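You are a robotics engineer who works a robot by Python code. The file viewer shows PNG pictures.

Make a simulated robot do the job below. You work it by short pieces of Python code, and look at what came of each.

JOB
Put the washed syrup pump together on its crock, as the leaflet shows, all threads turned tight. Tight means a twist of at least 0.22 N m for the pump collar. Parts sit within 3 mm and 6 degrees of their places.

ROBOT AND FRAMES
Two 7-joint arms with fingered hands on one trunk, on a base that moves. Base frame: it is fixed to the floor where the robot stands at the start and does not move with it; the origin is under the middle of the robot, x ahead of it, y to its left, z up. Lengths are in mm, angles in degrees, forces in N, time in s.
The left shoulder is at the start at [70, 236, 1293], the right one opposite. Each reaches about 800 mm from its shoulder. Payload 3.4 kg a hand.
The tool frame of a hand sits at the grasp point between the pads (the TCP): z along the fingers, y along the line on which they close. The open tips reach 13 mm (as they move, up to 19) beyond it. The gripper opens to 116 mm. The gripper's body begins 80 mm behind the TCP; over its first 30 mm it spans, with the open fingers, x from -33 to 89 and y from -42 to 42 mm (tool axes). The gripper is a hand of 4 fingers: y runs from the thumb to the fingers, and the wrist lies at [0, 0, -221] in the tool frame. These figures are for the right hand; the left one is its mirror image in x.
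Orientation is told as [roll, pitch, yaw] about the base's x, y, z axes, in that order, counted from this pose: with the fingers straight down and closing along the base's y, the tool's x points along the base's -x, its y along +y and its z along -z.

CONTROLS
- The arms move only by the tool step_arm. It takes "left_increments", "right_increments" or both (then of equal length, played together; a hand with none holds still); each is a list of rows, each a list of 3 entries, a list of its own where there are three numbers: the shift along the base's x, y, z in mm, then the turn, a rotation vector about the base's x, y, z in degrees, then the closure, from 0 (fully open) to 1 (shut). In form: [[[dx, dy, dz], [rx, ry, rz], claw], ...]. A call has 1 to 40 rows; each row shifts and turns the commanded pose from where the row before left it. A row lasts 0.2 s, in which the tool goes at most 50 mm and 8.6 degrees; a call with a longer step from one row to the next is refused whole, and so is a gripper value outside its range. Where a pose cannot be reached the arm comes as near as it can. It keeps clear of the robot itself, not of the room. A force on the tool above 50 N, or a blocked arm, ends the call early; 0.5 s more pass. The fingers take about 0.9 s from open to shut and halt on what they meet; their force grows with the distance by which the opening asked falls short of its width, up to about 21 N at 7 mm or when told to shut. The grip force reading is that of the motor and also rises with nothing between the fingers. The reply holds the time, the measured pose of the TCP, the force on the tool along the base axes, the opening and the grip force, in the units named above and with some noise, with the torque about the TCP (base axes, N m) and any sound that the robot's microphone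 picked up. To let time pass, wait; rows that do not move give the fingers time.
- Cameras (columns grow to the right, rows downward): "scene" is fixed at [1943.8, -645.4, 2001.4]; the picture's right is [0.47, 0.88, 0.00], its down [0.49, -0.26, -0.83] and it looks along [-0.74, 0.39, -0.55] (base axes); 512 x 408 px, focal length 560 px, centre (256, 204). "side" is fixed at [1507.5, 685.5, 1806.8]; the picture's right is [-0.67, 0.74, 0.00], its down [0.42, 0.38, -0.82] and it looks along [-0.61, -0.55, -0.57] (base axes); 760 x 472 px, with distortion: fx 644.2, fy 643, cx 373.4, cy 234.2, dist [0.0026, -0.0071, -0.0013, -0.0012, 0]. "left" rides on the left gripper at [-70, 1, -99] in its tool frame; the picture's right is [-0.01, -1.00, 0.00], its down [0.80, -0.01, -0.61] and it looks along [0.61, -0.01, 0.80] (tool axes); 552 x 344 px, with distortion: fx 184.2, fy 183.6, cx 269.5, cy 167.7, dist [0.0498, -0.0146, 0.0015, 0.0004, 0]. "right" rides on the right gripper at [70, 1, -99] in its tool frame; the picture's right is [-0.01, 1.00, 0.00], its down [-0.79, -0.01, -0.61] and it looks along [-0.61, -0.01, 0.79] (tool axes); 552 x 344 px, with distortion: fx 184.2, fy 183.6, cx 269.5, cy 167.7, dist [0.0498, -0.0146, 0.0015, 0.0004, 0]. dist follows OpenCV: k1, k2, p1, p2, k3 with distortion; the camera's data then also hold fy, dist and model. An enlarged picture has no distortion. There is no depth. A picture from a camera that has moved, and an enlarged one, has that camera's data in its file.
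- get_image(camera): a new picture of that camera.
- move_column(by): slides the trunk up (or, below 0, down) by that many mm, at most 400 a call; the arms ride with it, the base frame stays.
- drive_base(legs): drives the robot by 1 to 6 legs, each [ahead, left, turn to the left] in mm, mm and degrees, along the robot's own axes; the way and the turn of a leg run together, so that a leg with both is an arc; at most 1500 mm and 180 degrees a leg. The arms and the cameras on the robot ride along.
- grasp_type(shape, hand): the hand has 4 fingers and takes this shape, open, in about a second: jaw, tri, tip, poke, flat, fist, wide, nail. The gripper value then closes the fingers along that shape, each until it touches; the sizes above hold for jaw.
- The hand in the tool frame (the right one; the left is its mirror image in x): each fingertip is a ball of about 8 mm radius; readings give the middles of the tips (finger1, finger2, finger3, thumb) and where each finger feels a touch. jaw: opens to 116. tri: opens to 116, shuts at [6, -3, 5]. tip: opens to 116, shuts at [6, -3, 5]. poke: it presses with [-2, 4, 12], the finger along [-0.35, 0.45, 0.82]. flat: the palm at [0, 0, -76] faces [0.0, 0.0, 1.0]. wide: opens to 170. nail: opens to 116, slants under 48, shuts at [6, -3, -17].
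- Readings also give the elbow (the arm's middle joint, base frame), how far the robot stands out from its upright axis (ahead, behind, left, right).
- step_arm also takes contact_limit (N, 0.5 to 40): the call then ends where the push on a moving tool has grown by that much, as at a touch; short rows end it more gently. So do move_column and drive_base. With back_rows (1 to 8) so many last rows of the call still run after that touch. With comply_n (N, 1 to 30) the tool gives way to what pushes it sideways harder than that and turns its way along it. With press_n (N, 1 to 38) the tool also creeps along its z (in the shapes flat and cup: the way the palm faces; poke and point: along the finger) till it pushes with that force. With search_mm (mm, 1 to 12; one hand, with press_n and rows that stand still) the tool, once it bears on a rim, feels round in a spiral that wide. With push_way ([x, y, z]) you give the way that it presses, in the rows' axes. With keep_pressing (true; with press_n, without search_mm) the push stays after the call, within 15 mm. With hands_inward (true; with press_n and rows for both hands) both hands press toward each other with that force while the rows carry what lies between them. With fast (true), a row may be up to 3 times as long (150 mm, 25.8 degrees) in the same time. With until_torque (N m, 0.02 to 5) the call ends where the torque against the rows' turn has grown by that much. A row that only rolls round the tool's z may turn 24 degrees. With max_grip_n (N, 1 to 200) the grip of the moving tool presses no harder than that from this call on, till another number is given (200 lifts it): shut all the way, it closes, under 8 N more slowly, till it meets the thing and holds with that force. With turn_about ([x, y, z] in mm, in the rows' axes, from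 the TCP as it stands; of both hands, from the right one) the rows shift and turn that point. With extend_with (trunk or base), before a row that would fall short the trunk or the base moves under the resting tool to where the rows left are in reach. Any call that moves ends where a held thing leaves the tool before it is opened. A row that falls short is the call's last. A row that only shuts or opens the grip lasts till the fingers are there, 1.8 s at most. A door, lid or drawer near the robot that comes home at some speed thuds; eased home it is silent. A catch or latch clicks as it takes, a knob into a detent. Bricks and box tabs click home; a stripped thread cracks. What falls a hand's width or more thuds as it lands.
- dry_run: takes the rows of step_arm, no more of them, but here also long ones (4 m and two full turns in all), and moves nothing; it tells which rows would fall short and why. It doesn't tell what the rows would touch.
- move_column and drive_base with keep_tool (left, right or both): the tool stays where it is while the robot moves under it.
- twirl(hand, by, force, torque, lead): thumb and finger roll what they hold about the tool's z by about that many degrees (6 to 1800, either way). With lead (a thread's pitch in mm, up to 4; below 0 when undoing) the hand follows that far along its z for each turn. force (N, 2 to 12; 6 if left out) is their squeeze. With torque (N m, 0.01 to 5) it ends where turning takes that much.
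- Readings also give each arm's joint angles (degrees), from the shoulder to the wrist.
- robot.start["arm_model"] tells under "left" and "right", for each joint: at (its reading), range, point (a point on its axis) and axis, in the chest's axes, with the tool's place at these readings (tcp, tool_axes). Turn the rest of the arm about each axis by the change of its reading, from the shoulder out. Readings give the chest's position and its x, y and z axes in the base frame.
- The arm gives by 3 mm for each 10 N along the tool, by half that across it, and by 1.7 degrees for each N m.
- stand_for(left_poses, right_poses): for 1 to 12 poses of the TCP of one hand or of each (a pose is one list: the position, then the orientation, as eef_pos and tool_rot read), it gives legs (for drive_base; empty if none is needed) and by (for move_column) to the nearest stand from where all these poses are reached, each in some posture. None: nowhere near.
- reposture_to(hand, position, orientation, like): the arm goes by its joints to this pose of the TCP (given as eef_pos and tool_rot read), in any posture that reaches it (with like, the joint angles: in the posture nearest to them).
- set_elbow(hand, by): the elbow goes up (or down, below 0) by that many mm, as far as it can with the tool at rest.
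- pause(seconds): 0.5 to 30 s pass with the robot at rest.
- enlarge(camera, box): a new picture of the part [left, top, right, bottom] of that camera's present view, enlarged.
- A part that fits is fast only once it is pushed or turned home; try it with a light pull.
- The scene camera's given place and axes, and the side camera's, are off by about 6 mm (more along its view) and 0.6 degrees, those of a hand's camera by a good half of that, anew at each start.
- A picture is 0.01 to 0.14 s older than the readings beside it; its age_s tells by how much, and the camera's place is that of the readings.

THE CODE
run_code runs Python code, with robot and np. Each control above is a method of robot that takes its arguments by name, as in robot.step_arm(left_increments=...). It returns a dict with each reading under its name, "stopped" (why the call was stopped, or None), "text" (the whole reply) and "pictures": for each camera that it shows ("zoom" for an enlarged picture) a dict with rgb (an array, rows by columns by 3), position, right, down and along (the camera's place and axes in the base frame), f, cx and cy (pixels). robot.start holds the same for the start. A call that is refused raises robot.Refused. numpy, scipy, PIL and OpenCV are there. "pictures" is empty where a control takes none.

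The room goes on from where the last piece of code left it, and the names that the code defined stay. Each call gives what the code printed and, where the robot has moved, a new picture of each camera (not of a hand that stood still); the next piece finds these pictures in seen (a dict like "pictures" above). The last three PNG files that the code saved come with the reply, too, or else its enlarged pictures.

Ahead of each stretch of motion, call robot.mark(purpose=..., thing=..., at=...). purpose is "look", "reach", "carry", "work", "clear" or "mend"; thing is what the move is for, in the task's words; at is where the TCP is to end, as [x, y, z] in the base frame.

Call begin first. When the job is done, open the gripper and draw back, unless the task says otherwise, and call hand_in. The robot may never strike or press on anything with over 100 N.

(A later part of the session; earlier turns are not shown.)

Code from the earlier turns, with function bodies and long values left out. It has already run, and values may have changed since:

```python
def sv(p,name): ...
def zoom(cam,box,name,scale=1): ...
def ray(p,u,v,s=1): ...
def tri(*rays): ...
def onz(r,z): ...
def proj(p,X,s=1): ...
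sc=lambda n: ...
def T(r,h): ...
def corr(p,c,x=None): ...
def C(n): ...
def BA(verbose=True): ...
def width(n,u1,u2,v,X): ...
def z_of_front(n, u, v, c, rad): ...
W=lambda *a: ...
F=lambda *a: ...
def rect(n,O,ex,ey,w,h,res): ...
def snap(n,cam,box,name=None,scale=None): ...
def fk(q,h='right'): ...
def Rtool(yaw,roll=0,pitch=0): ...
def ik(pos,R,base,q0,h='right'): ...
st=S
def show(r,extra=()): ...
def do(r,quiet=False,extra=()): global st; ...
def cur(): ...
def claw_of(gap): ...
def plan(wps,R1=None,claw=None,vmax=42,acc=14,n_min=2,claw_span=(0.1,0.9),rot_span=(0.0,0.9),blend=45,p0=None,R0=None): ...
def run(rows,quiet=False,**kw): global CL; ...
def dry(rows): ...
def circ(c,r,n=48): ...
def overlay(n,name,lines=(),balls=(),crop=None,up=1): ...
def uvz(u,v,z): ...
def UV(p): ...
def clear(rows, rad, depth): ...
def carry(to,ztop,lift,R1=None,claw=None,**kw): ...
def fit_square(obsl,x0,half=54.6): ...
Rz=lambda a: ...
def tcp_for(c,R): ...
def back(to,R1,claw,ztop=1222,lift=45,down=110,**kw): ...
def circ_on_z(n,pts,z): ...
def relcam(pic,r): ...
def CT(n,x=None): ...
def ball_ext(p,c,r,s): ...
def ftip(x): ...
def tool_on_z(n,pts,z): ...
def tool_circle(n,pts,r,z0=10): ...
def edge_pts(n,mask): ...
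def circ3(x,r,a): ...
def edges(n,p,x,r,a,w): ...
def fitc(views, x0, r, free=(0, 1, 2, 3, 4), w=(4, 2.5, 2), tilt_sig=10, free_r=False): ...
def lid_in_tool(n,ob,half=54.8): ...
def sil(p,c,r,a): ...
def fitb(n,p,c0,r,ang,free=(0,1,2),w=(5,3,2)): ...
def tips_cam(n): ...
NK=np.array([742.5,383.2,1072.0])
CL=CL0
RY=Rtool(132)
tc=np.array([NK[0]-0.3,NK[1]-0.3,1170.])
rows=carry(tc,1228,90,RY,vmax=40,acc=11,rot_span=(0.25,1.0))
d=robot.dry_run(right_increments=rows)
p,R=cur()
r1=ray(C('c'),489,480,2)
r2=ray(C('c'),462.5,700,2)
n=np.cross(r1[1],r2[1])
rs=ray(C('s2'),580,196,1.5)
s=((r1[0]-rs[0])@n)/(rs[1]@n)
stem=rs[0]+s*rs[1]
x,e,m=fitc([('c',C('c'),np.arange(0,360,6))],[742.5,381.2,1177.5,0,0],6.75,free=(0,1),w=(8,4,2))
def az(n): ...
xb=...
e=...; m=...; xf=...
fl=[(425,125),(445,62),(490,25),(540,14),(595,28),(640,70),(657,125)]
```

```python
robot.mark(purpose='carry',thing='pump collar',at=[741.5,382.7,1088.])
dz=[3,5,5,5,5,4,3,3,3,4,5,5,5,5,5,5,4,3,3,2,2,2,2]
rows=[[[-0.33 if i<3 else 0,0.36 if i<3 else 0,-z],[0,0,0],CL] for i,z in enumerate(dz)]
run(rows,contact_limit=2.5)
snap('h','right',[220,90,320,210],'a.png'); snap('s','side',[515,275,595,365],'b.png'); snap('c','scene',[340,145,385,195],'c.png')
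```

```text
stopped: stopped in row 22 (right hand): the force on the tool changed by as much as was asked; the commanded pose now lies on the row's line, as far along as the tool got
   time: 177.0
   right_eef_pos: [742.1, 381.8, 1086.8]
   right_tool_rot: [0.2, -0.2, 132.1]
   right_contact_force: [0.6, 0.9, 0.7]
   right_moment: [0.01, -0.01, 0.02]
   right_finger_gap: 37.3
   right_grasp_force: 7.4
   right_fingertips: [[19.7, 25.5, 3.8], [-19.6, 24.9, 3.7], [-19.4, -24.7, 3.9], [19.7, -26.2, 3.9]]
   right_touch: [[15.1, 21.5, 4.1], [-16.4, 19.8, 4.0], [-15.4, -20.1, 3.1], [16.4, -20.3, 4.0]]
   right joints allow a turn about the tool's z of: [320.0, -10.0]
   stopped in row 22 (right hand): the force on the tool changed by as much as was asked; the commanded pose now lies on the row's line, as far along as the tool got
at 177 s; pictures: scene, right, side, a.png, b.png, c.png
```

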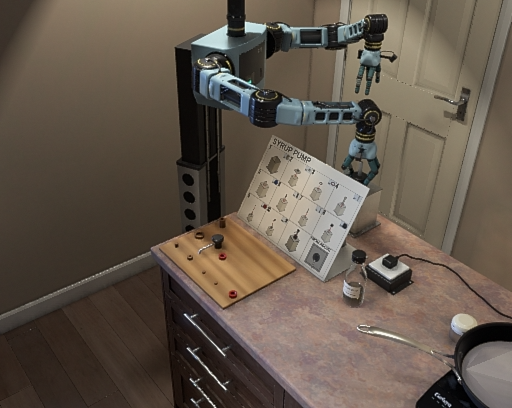

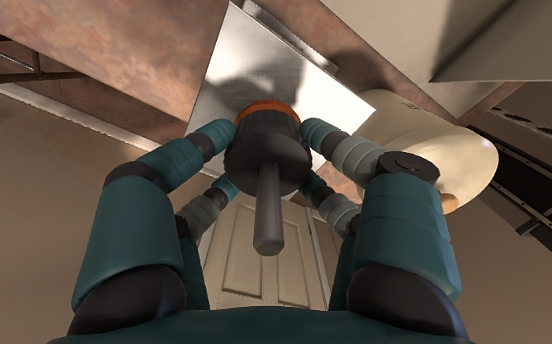

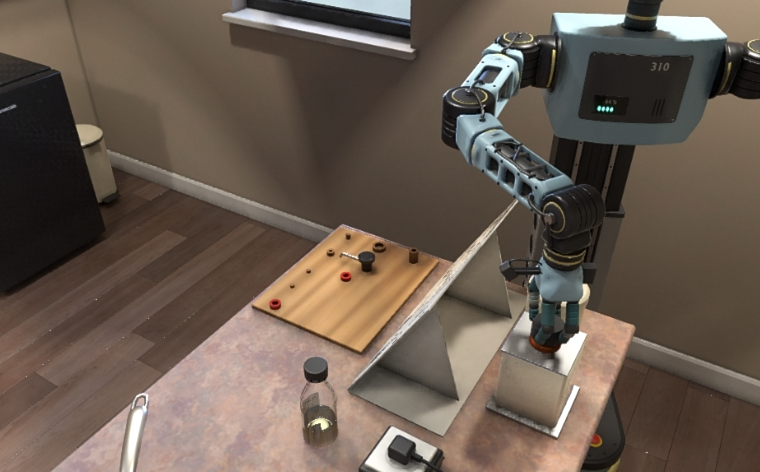

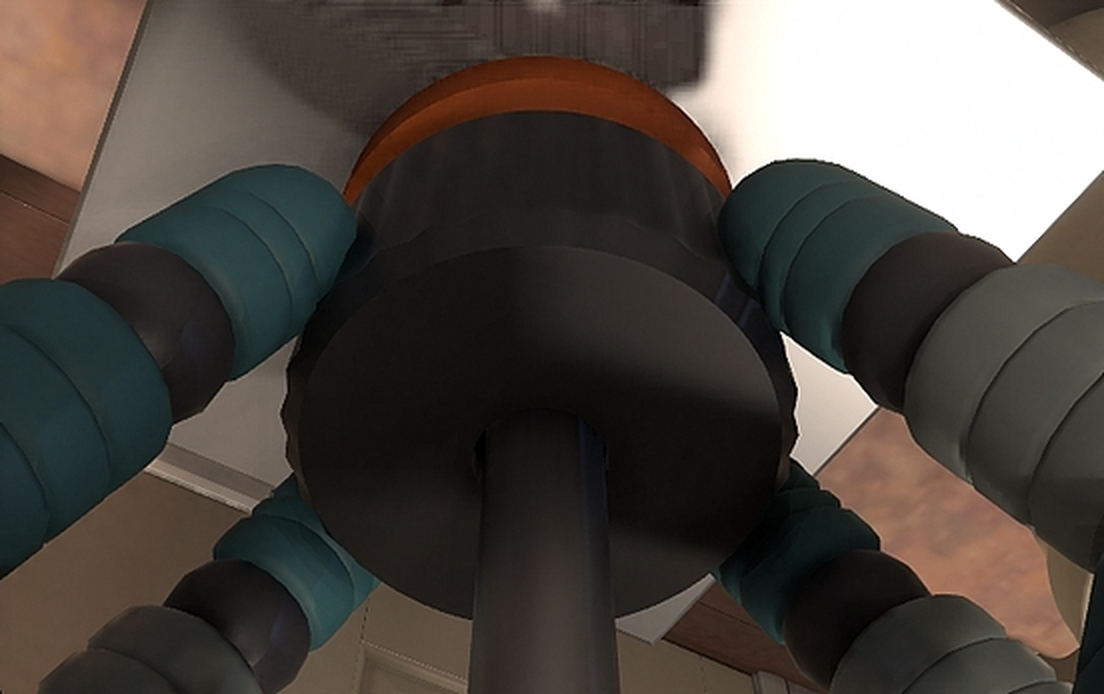

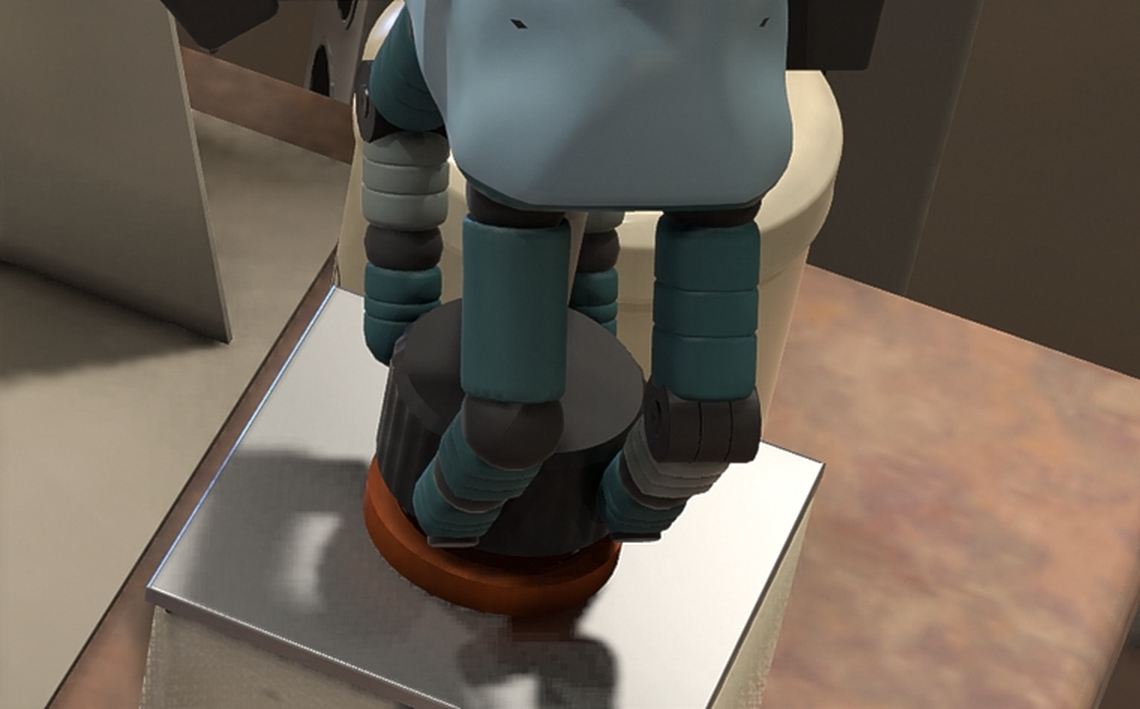

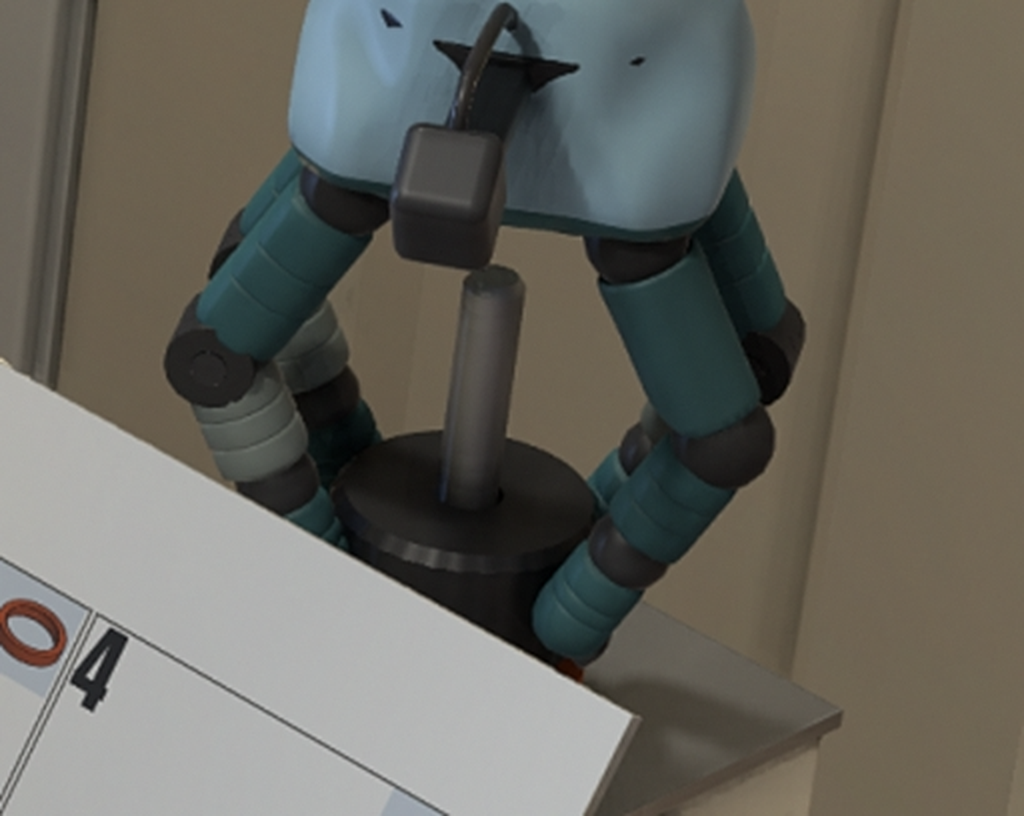

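```python
def roll_rows(degs,claw,dz=0.0):
    z=cur()[1][:,2]
    return [[[0,0,dz*abs(a)/sum(abs(np.array(degs)))],(z*a).tolist(),claw] for a in degs]
robot.mark(purpose='work',thing='pump collar',at=[742.,382.,1083.])
degs=[6,12,18]+[21]*12+[14,8]
print(sum(degs))
rows=roll_rows(degs,claw_of(33)); dry(rows)
run(rows,press_n=3,until_torque=0.2,max_grip_n=11); print(st['text'][:1500])
snap('h','right',[220,90,320,210],'a.png'); snap('s','side',[515,275,595,365],'b.png'); snap('c','scene',[340,145,385,195],'c.png')
```

```text
310
17 every row is in reach
right fingertips at the last pose, as now bent (base frame): [[761.0, 359.0, 1083.0], [723.0, 357.0, 1083.0], [721.0, 407.0, 1083.0], [759.0, 410.0, 1083.0]]
stopped: None
   time: 181.0
   right_eef_pos: [741.1, 383.7, 1085.3]
   right_tool_rot: [-0.5, -0.2, -177.7]
   right_contact_force: [-2.0, -0.8, 1.9]
   right_moment: [-0.03, -0.01, 0.04]
   right_finger_gap: 37.5
   right_grasp_force: 11.2
   right_fingertips: [[19.7, 25.5, 3.8], [-19.2, 23.7, 4.2], [-19.4, -24.7, 3.9], [17.7, -25.9, 3.2]]
   right_touch: [[14.6, 19.9, 4.7], [-15.6, 20.5, 4.3], [-15.6, -20.4, 3.6], [16.4, -20.6, 3.5]]
   right joints allow a turn about the tool's z of: [20.0, -320.0]
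time: 181.0
left_eef_pos: [400.2, 655.7, 1229.0]
left_tool_rot: [0.0, 0.1, 35.4]
left_contact_force: [0.0, -0.3, 0.6]
left_moment: [-0.03, 0.01, -0.03]
left_finger_gap: 116.0
left_grasp_force: 0.0
left_shape: jaw
left_fingertips: [[-19.1, 65.7, 5.0], [18.9, 65.5, 4.5], [18.8, -65.5, 5.1], [-19.3, -65.9, 5.3]]
left_joint angles: [80.6, 47.7, -58.4, 99.3, -92.7, 115.2, -40.8]
left_elbow: [123.1, 688.1, 1325.3]
right_eef_pos: [741.1, 383.7, 1085.3]
right_tool_rot: [-0.5, -0.2, -177.7]
right_contact_force: [-2.0, -0.8, 1.9]
right_moment: [-0.03, -0.01, 0.04]
right_finger_gap: 37.5
right_grasp_force: 11.2
right_shape: jaw
right_fingertips: [[19.7, 25.5, 3.8], [-19.2, 23.7, 4.2], [-19.4, -24.7, 3.9], [17.7, -25.9, 3.2]]
right_touch: [[14.6, 19.9, 4.7], [-15.6, 20.5, 4.3], [-15.6, -20.4, 3.6], [16.4, -20.6, 3.5]]
right_joint angles: [72.7, 24.0, -64.0, 60.9, 67.3, -97.6, 154.8]
right_elbow: [598.6, 110.5, 1273.3]
right joints allow a turn about the tool's z of: [20.0, -320.0]
trunk travel left (down, up): [-848.0, 92.0]
robot x, y, heading: [150.4, 189.0, 35.5]
stands out: [682.0, 263.0, 498.0, 399.0]
chest position: [150.9, 191.4, 1340.9]
chest axes: [[0.815, 0.5795, -0.0027], [-0.5795, 0.815, -0.0005], [0.0019, 0.0019, 1.0]]
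at 181 s; pictures: scene, right, side, a.png, b.png, c.png
```

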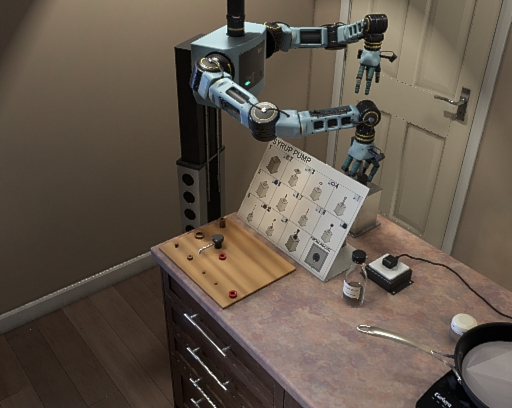

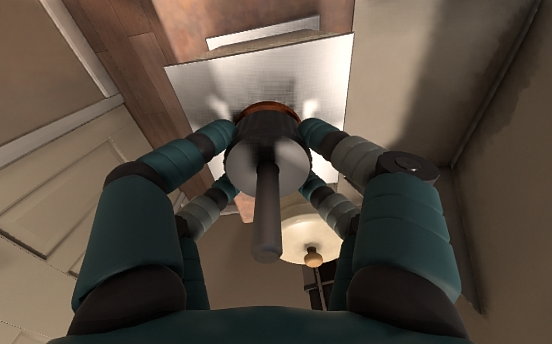

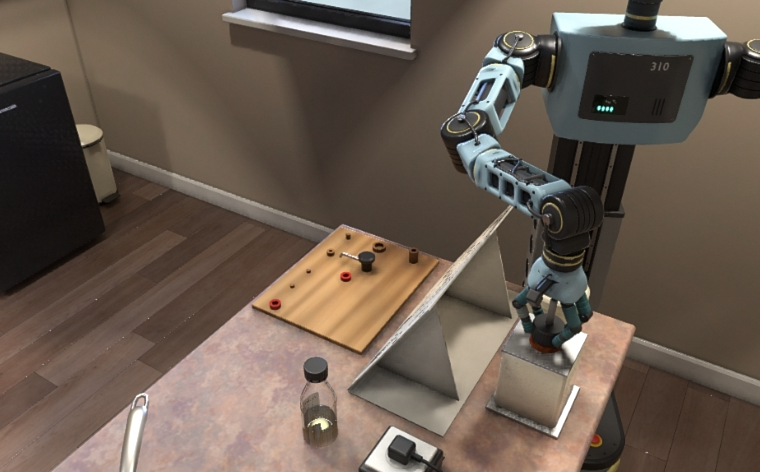

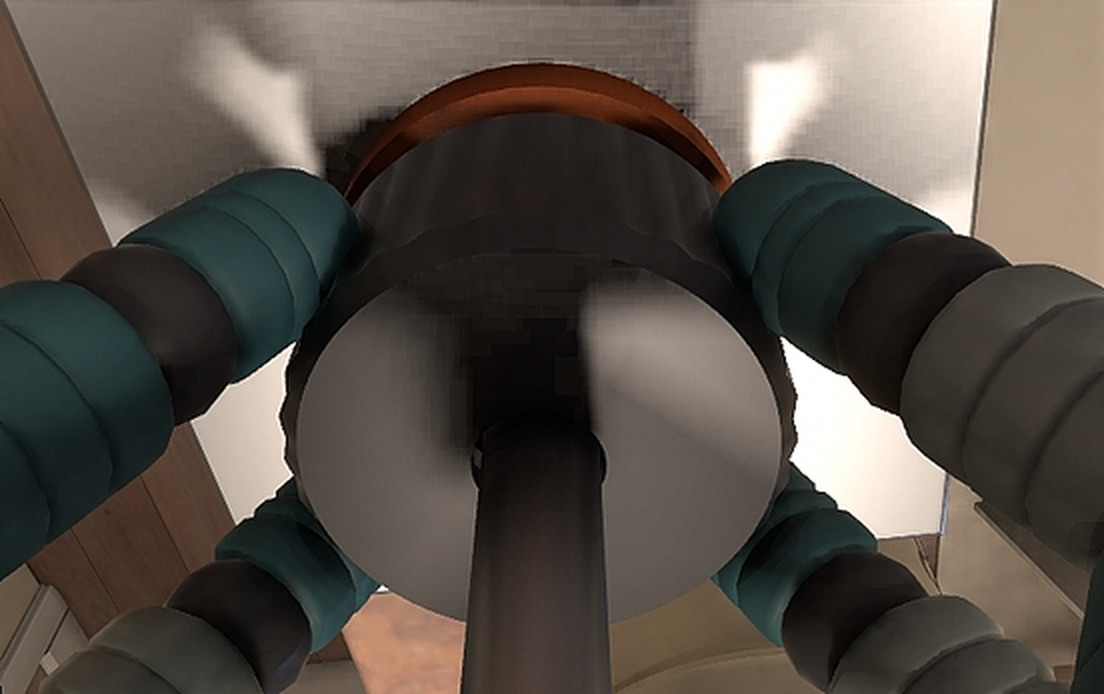

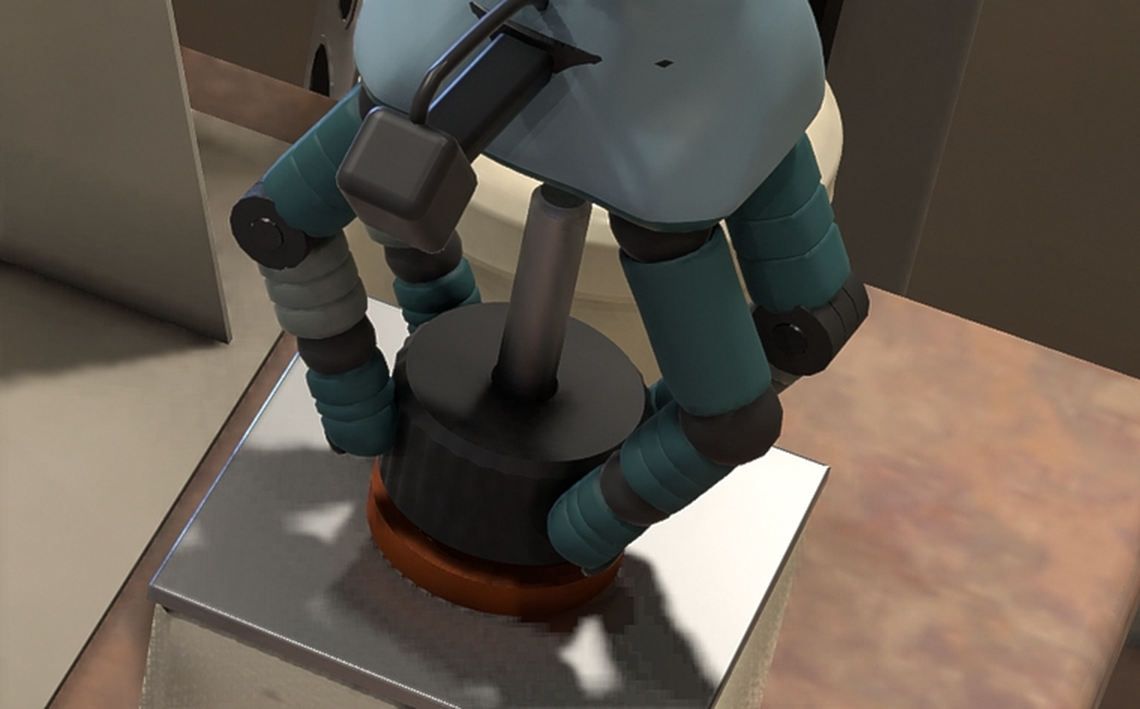

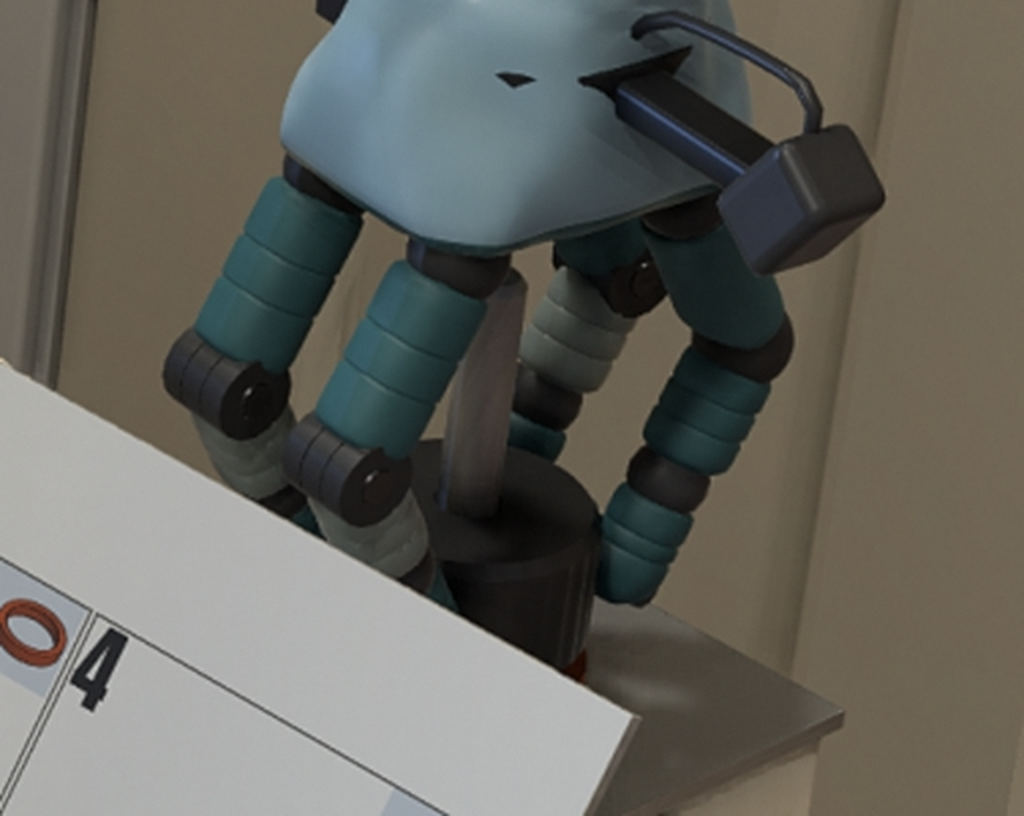

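```python
def collar_top(ns='s',nc='c',z0=1092,As=np.r_[np.arange(-110,75,4)],Ac=None):
    v=[(ns,C(ns),az(ns)+As)]+([(nc,C(nc),az(nc)+Ac)] if Ac is not None else [])
    return fitc(v,[742,383.3,z0,0,0],24.2,free=(0,1,2) if Ac is not None else (1,2),w=(8,4,2),free_r=True)
x,e,m=collar_top(Ac=np.r_[np.arange(-30,170,5)],As=np.r_[np.arange(-180,130,4)]); print(x,e,m)
print('hand:',tool_circle('h',[(298,445),(380,297),(540,251),(700,297),(781,440),(720,570),(360,570)],e,-8))
ret=[-8,-16]+[-23.5]*11+[-18,-9.5]; print(sum(ret))
rows=[[[0,0,0],[0,0,0],claw_of(44)],[[0,0,0],[0,0,0],claw_of(53)]]+roll_rows(ret,claw_of(53))
dry(rows)
```

```text
[ 741.9  384.1 1092.8    0.     0. ] 24.03 0.13
hand: [ 0.1 -0.3 -7.8]
-310.0
17 every row is in reach
right fingertips at the last pose, as now bent (base frame): [[736.0, 353.0, 1079.0], [711.0, 381.0, 1080.0], [747.0, 414.0, 1080.0], [773.0, 388.0, 1079.0]]
at 181 s; pictures: scene, side
```

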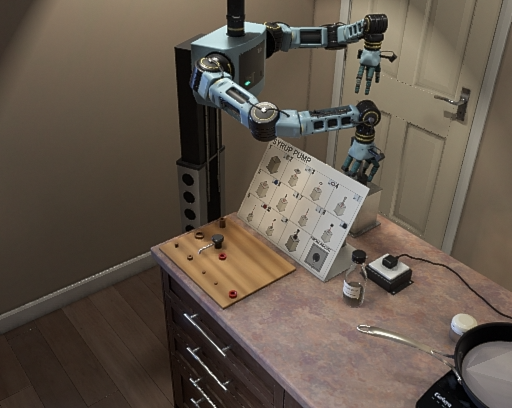

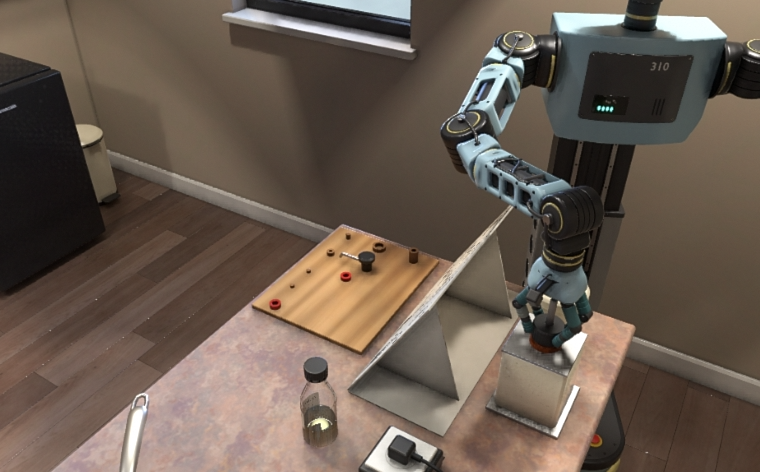

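```python
robot.mark(purpose='work',thing='pump collar',at=[742.,382.5,1082.])
rows+=[[[0,0,0],[0,0,0],claw_of(g)] for g in (42,33,33)]
run(rows); print(st['right_joint angles'],st['right_elbow'])
snap('h','right',[220,90,320,210],'a.png'); snap('s','side',[515,275,595,365],'b.png')
```

```text
stopped: None
   time: 187.0
   right_eef_pos: [740.6, 385.0, 1082.5]
   right_tool_rot: [0.3, -0.5, 132.1]
   right_contact_force: [0.1, -0.2, -0.2]
   right_mean force: [-0.21, 0.13, 0.34]
   right_moment: [0.03, 0.02, -0.01]
   right_finger_gap: 36.9
   right_grasp_force: 11.0
   right_fingertips: [[19.7, 25.5, 3.8], [-18.7, 25.1, 4.2], [-19.4, -24.7, 3.9], [19.6, -25.7, 4.2]]
   right_touch: [[14.2, 20.8, 4.2], [-15.4, 21.1, 3.4], [-15.4, -20.3, 3.8], [15.7, -21.0, 3.5]]
   right joints allow a turn about the tool's z of: [330.0, -10.0]
[81.1, 26.3, -80.6, 60.7, 80.9, -90.7, -153.0] [607.8, 105.0, 1307.6]
at 187 s; pictures: scene, right, side, a.png, b.png
```

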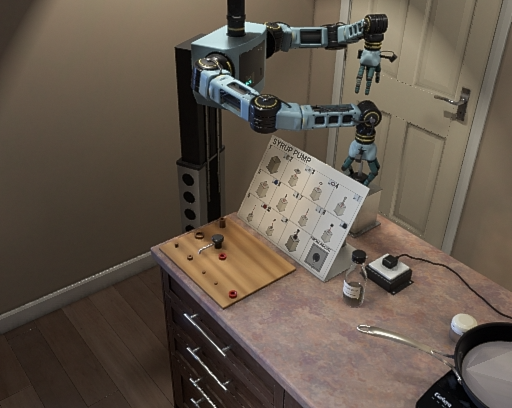

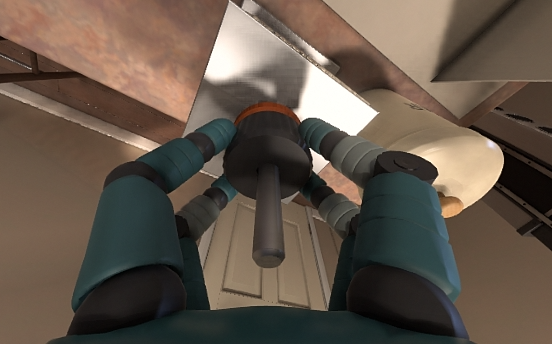

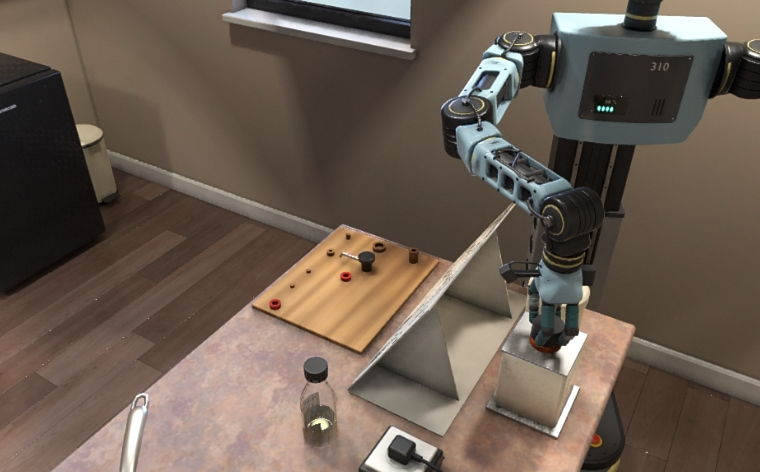

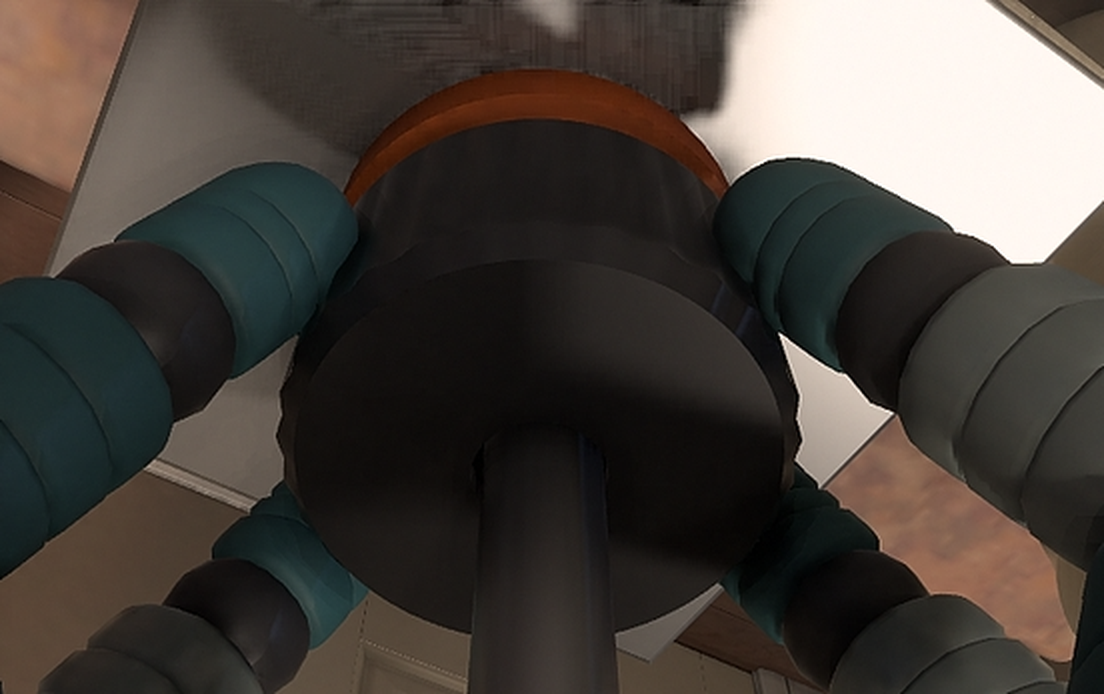

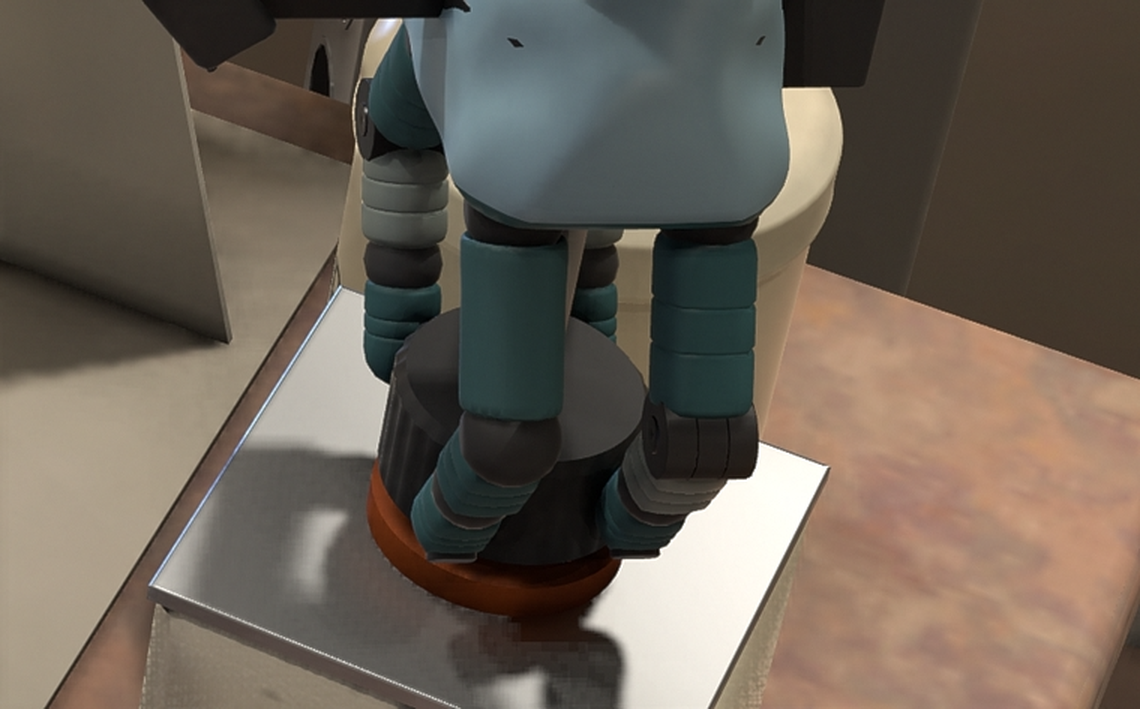

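```python
degs=[6,12,18]+[21]*12+[14,8]
rows=roll_rows(degs,claw_of(33))
run(rows,press_n=2,until_torque=0.2); print(st['right_joint angles'],st['right_elbow'])
snap('h','right',[220,90,320,210],'a.png'); snap('s','side',[515,275,595,365],'b.png'); snap('c','scene',[340,145,385,195],'c.png')
print(collar_top(z0=1090,Ac=np.r_[np.arange(-30,170,5)],As=np.r_[np.arange(-180,130,4)]))
```

```text
stopped: None
   time: 191.0
   right_eef_pos: [740.4, 382.9, 1081.1]
   right_tool_rot: [-0.4, -0.6, -177.8]
   right_contact_force: [-0.5, -0.9, 1.1]
   right_moment: [-0.06, -0.02, 0.04]
   right_finger_gap: 36.9
   right_grasp_force: 11.1
   right_fingertips: [[19.7, 25.5, 3.8], [-17.9, 23.9, 3.7], [-19.4, -24.7, 3.9], [19.6, -25.7, 4.2]]
   right_touch: [[15.2, 20.7, 3.8], [-14.3, 20.9, 4.4], [-14.9, -20.3, 4.0], [16.5, -21.9, 3.7]]
   right joints allow a turn about the tool's z of: [20.0, -320.0]
[65.2, 19.4, -48.4, 60.5, 53.3, -103.6, 151.0] [585.6, 122.0, 1249.7]
(array([ 741.6,  383.8, 1090.7,    0. ,    0. ]), 24.05, 0.16)
at 191 s; pictures: scene, right, side, a.png, b.png, c.png
```

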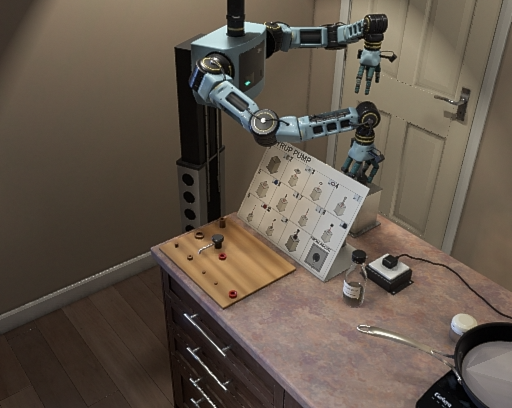

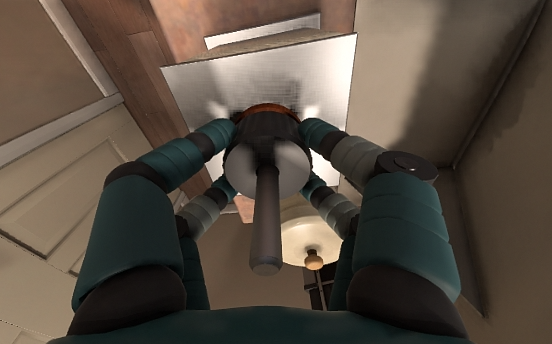

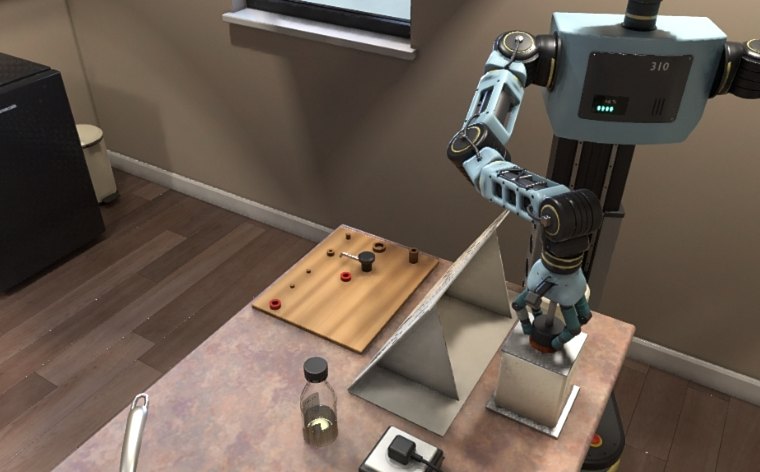

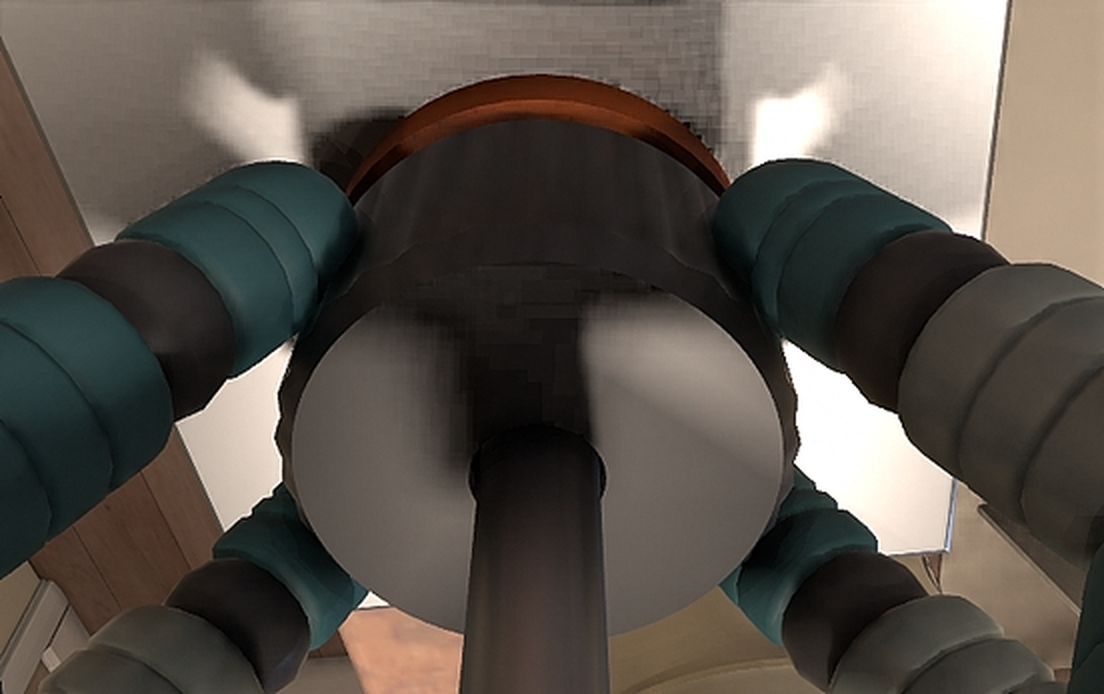

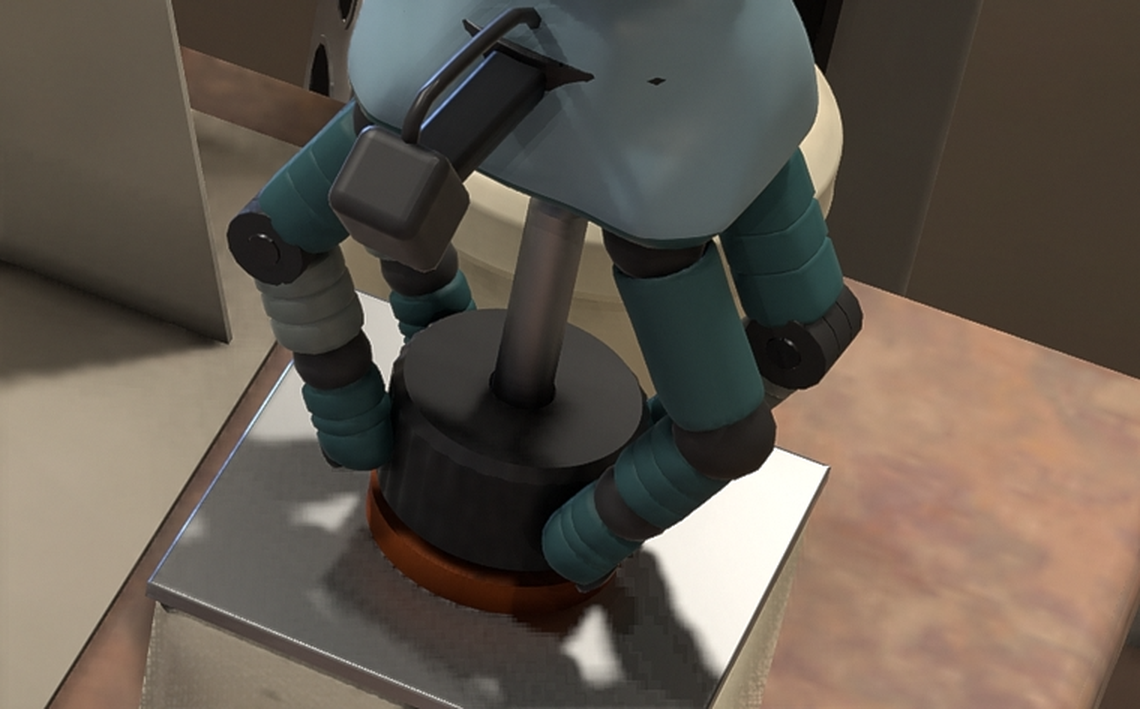

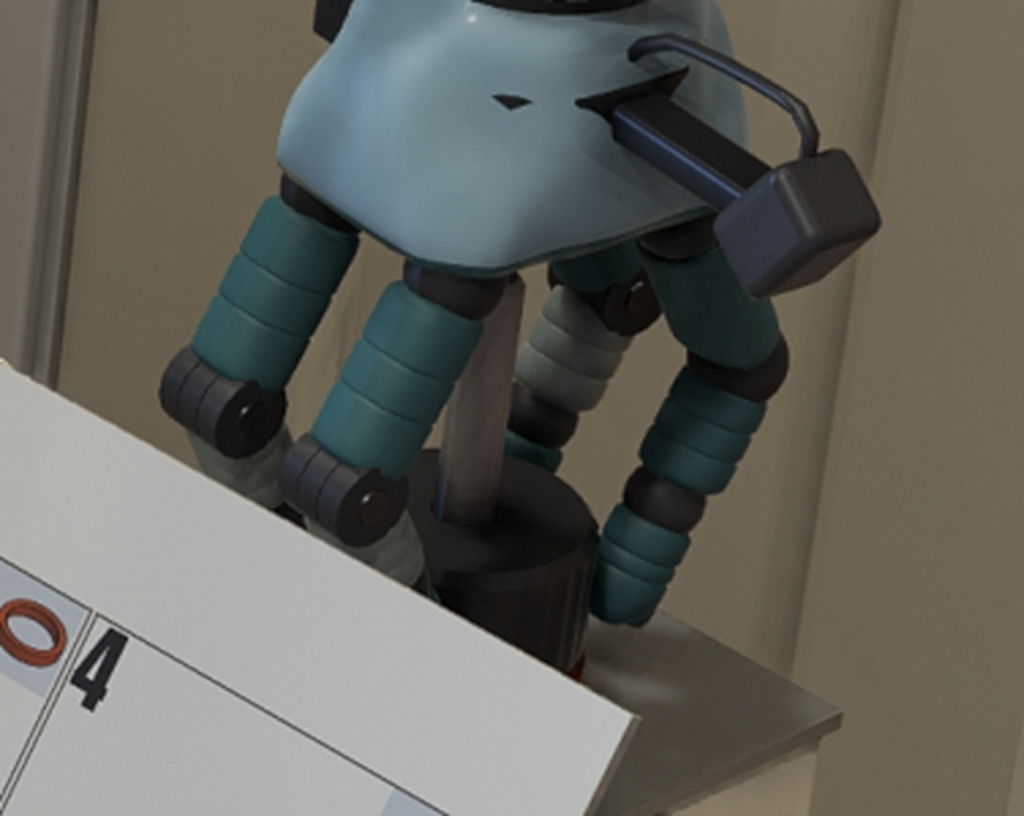

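```python
ret=[-8,-16]+[-23.5]*11+[-18,-9.5]
rows=[[[0,0,0],[0,0,0],claw_of(44)],[[0.5,-0.7,2.5],[0,0,0],claw_of(53)]]+roll_rows(ret,claw_of(53))+[[[0,0,0],[0,0,0],claw_of(g)] for g in (42,33,33)]
run(rows); print(st['right_joint angles'],st['right_elbow'])
snap('h','right',[220,90,320,210],'a.png'); snap('s','side',[515,275,595,365],'b.png')
```

```text
stopped: None
   time: 197.0
   right_eef_pos: [742.6, 383.3, 1082.5]
   right_tool_rot: [0.4, -0.6, 132.2]
   right_contact_force: [-0.7, -0.2, 0.2]
   right_mean force: [0.02, 0.12, -0.04]
   right_moment: [-0.04, 0.09, 0.02]
   right_finger_gap: 36.8
   right_grasp_force: 10.9
   right_fingertips: [[19.7, 25.5, 3.8], [-19.7, 25.4, 3.7], [-18.5, -26.3, 4.5], [18.9, -25.2, 3.9]]
   right_touch: [[14.3, 21.1, 4.2], [-14.7, 21.3, 4.5], [-15.7, -20.6, 3.8], [14.2, -20.0, 3.8]]
   right joints allow a turn about the tool's z of: [330.0, -10.0]
[77.0, 25.5, -72.4, 60.6, 74.6, -94.3, -154.1] [601.3, 109.8, 1288.0]
at 197 s; pictures: scene, right, side, a.png, b.png
```

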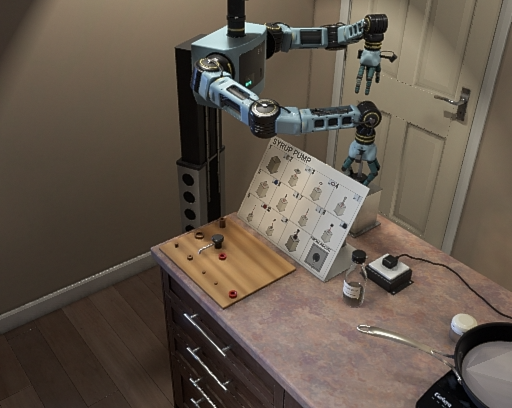

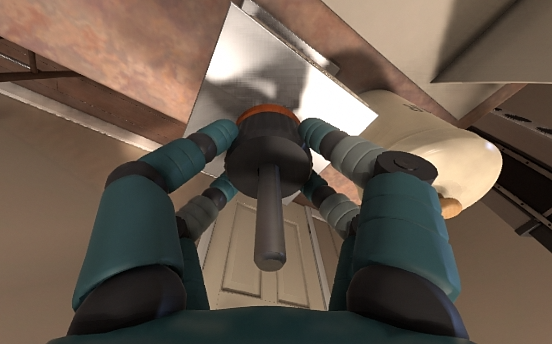

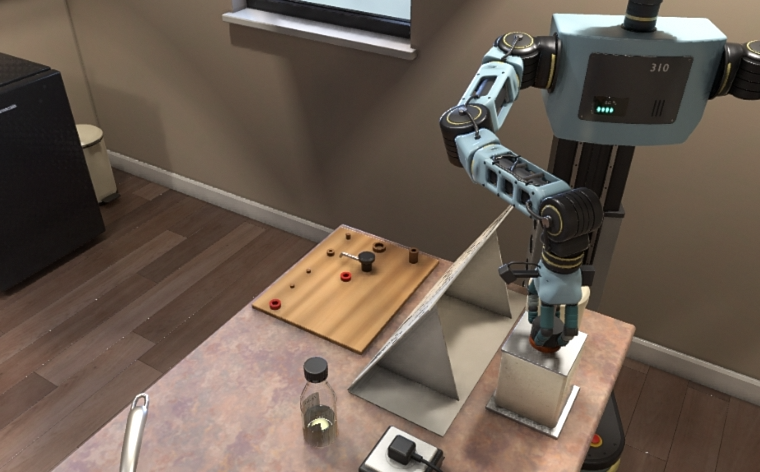

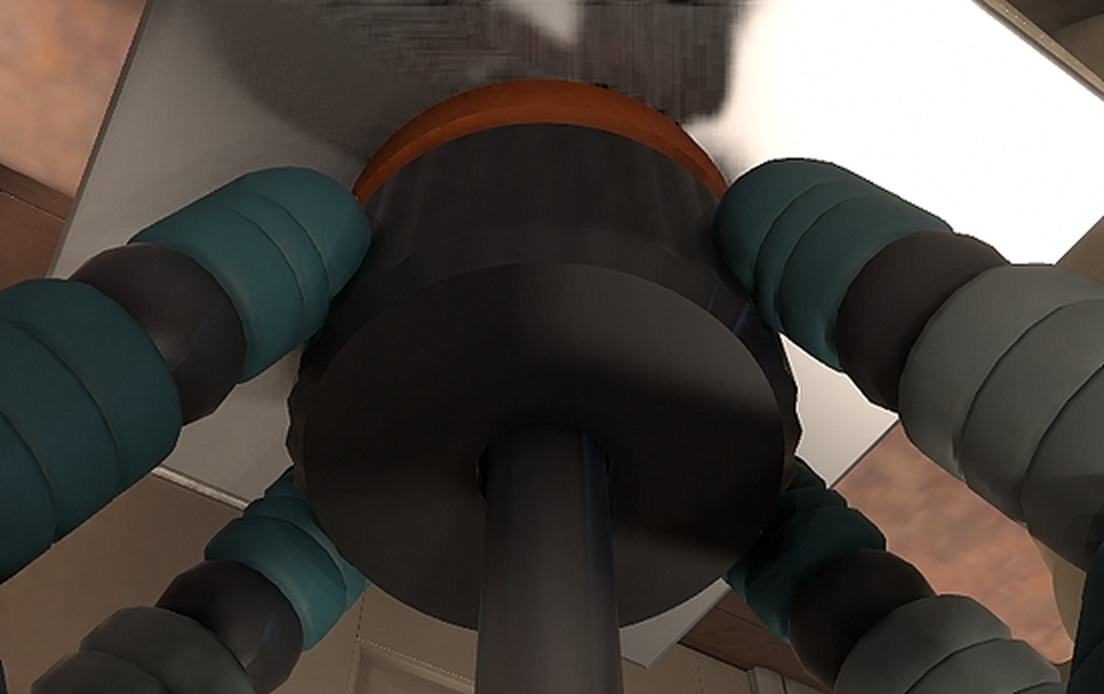

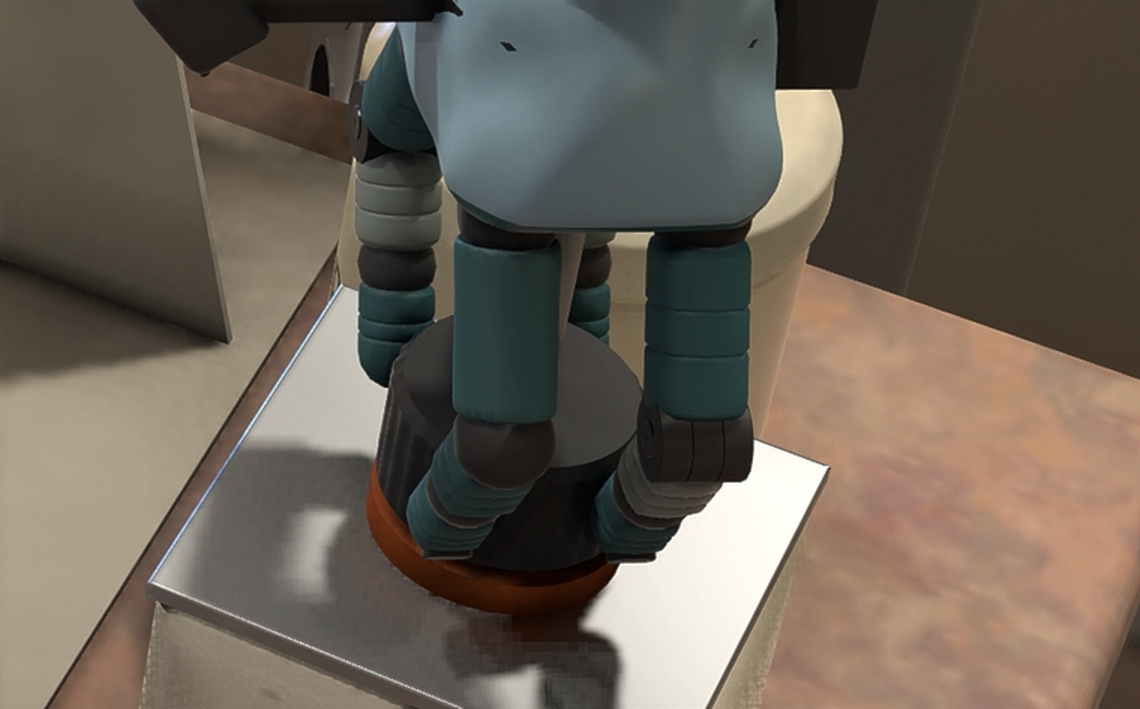

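```python
degs=[5,9]+[12]*23+[9,5]
rows=roll_rows(degs,claw_of(33))
run(rows,press_n=2,until_torque=0.2); print(st['right_joint angles'],st['right_elbow'], st.get('sound'))
snap('h','right',[220,90,320,210],'a.png'); snap('s','side',[515,275,595,365],'b.png'); snap('c','scene',[340,145,385,195],'c.png')
print(collar_top(z0=1089,Ac=np.r_[np.arange(-30,170,5)],As=np.r_[np.arange(-180,130,4)]))
```

```text
stopped: None
   time: 203.1
   right_eef_pos: [742.6, 382.9, 1080.2]
   right_tool_rot: [-0.4, -0.6, -171.6]
   right_contact_force: [0.4, -0.9, 1.7]
   right_moment: [0.0, -0.04, 0.0]
   right_finger_gap: 36.7
   right_grasp_force: 10.6
   right_fingertips: [[19.0, 24.7, 3.8], [-19.7, 25.4, 3.7], [-18.5, -26.3, 4.5], [18.9, -25.2, 3.9]]
   right_touch: [[15.4, 20.5, 3.6], [-14.6, 20.8, 3.4], [-15.3, -21.6, 4.0], [15.0, -20.8, 3.1]]
   right joints allow a turn about the tool's z of: [60.0, -320.0]
[60.3, 14.0, -35.1, 60.4, 39.8, -108.6, 139.9] [569.9, 139.4, 1226.8] None
(array([ 741.1,  382.9, 1088.5,    0. ,    0. ]), 24.04, 0.13)
at 203 s; pictures: scene, right, side, a.png, b.png, c.png
```

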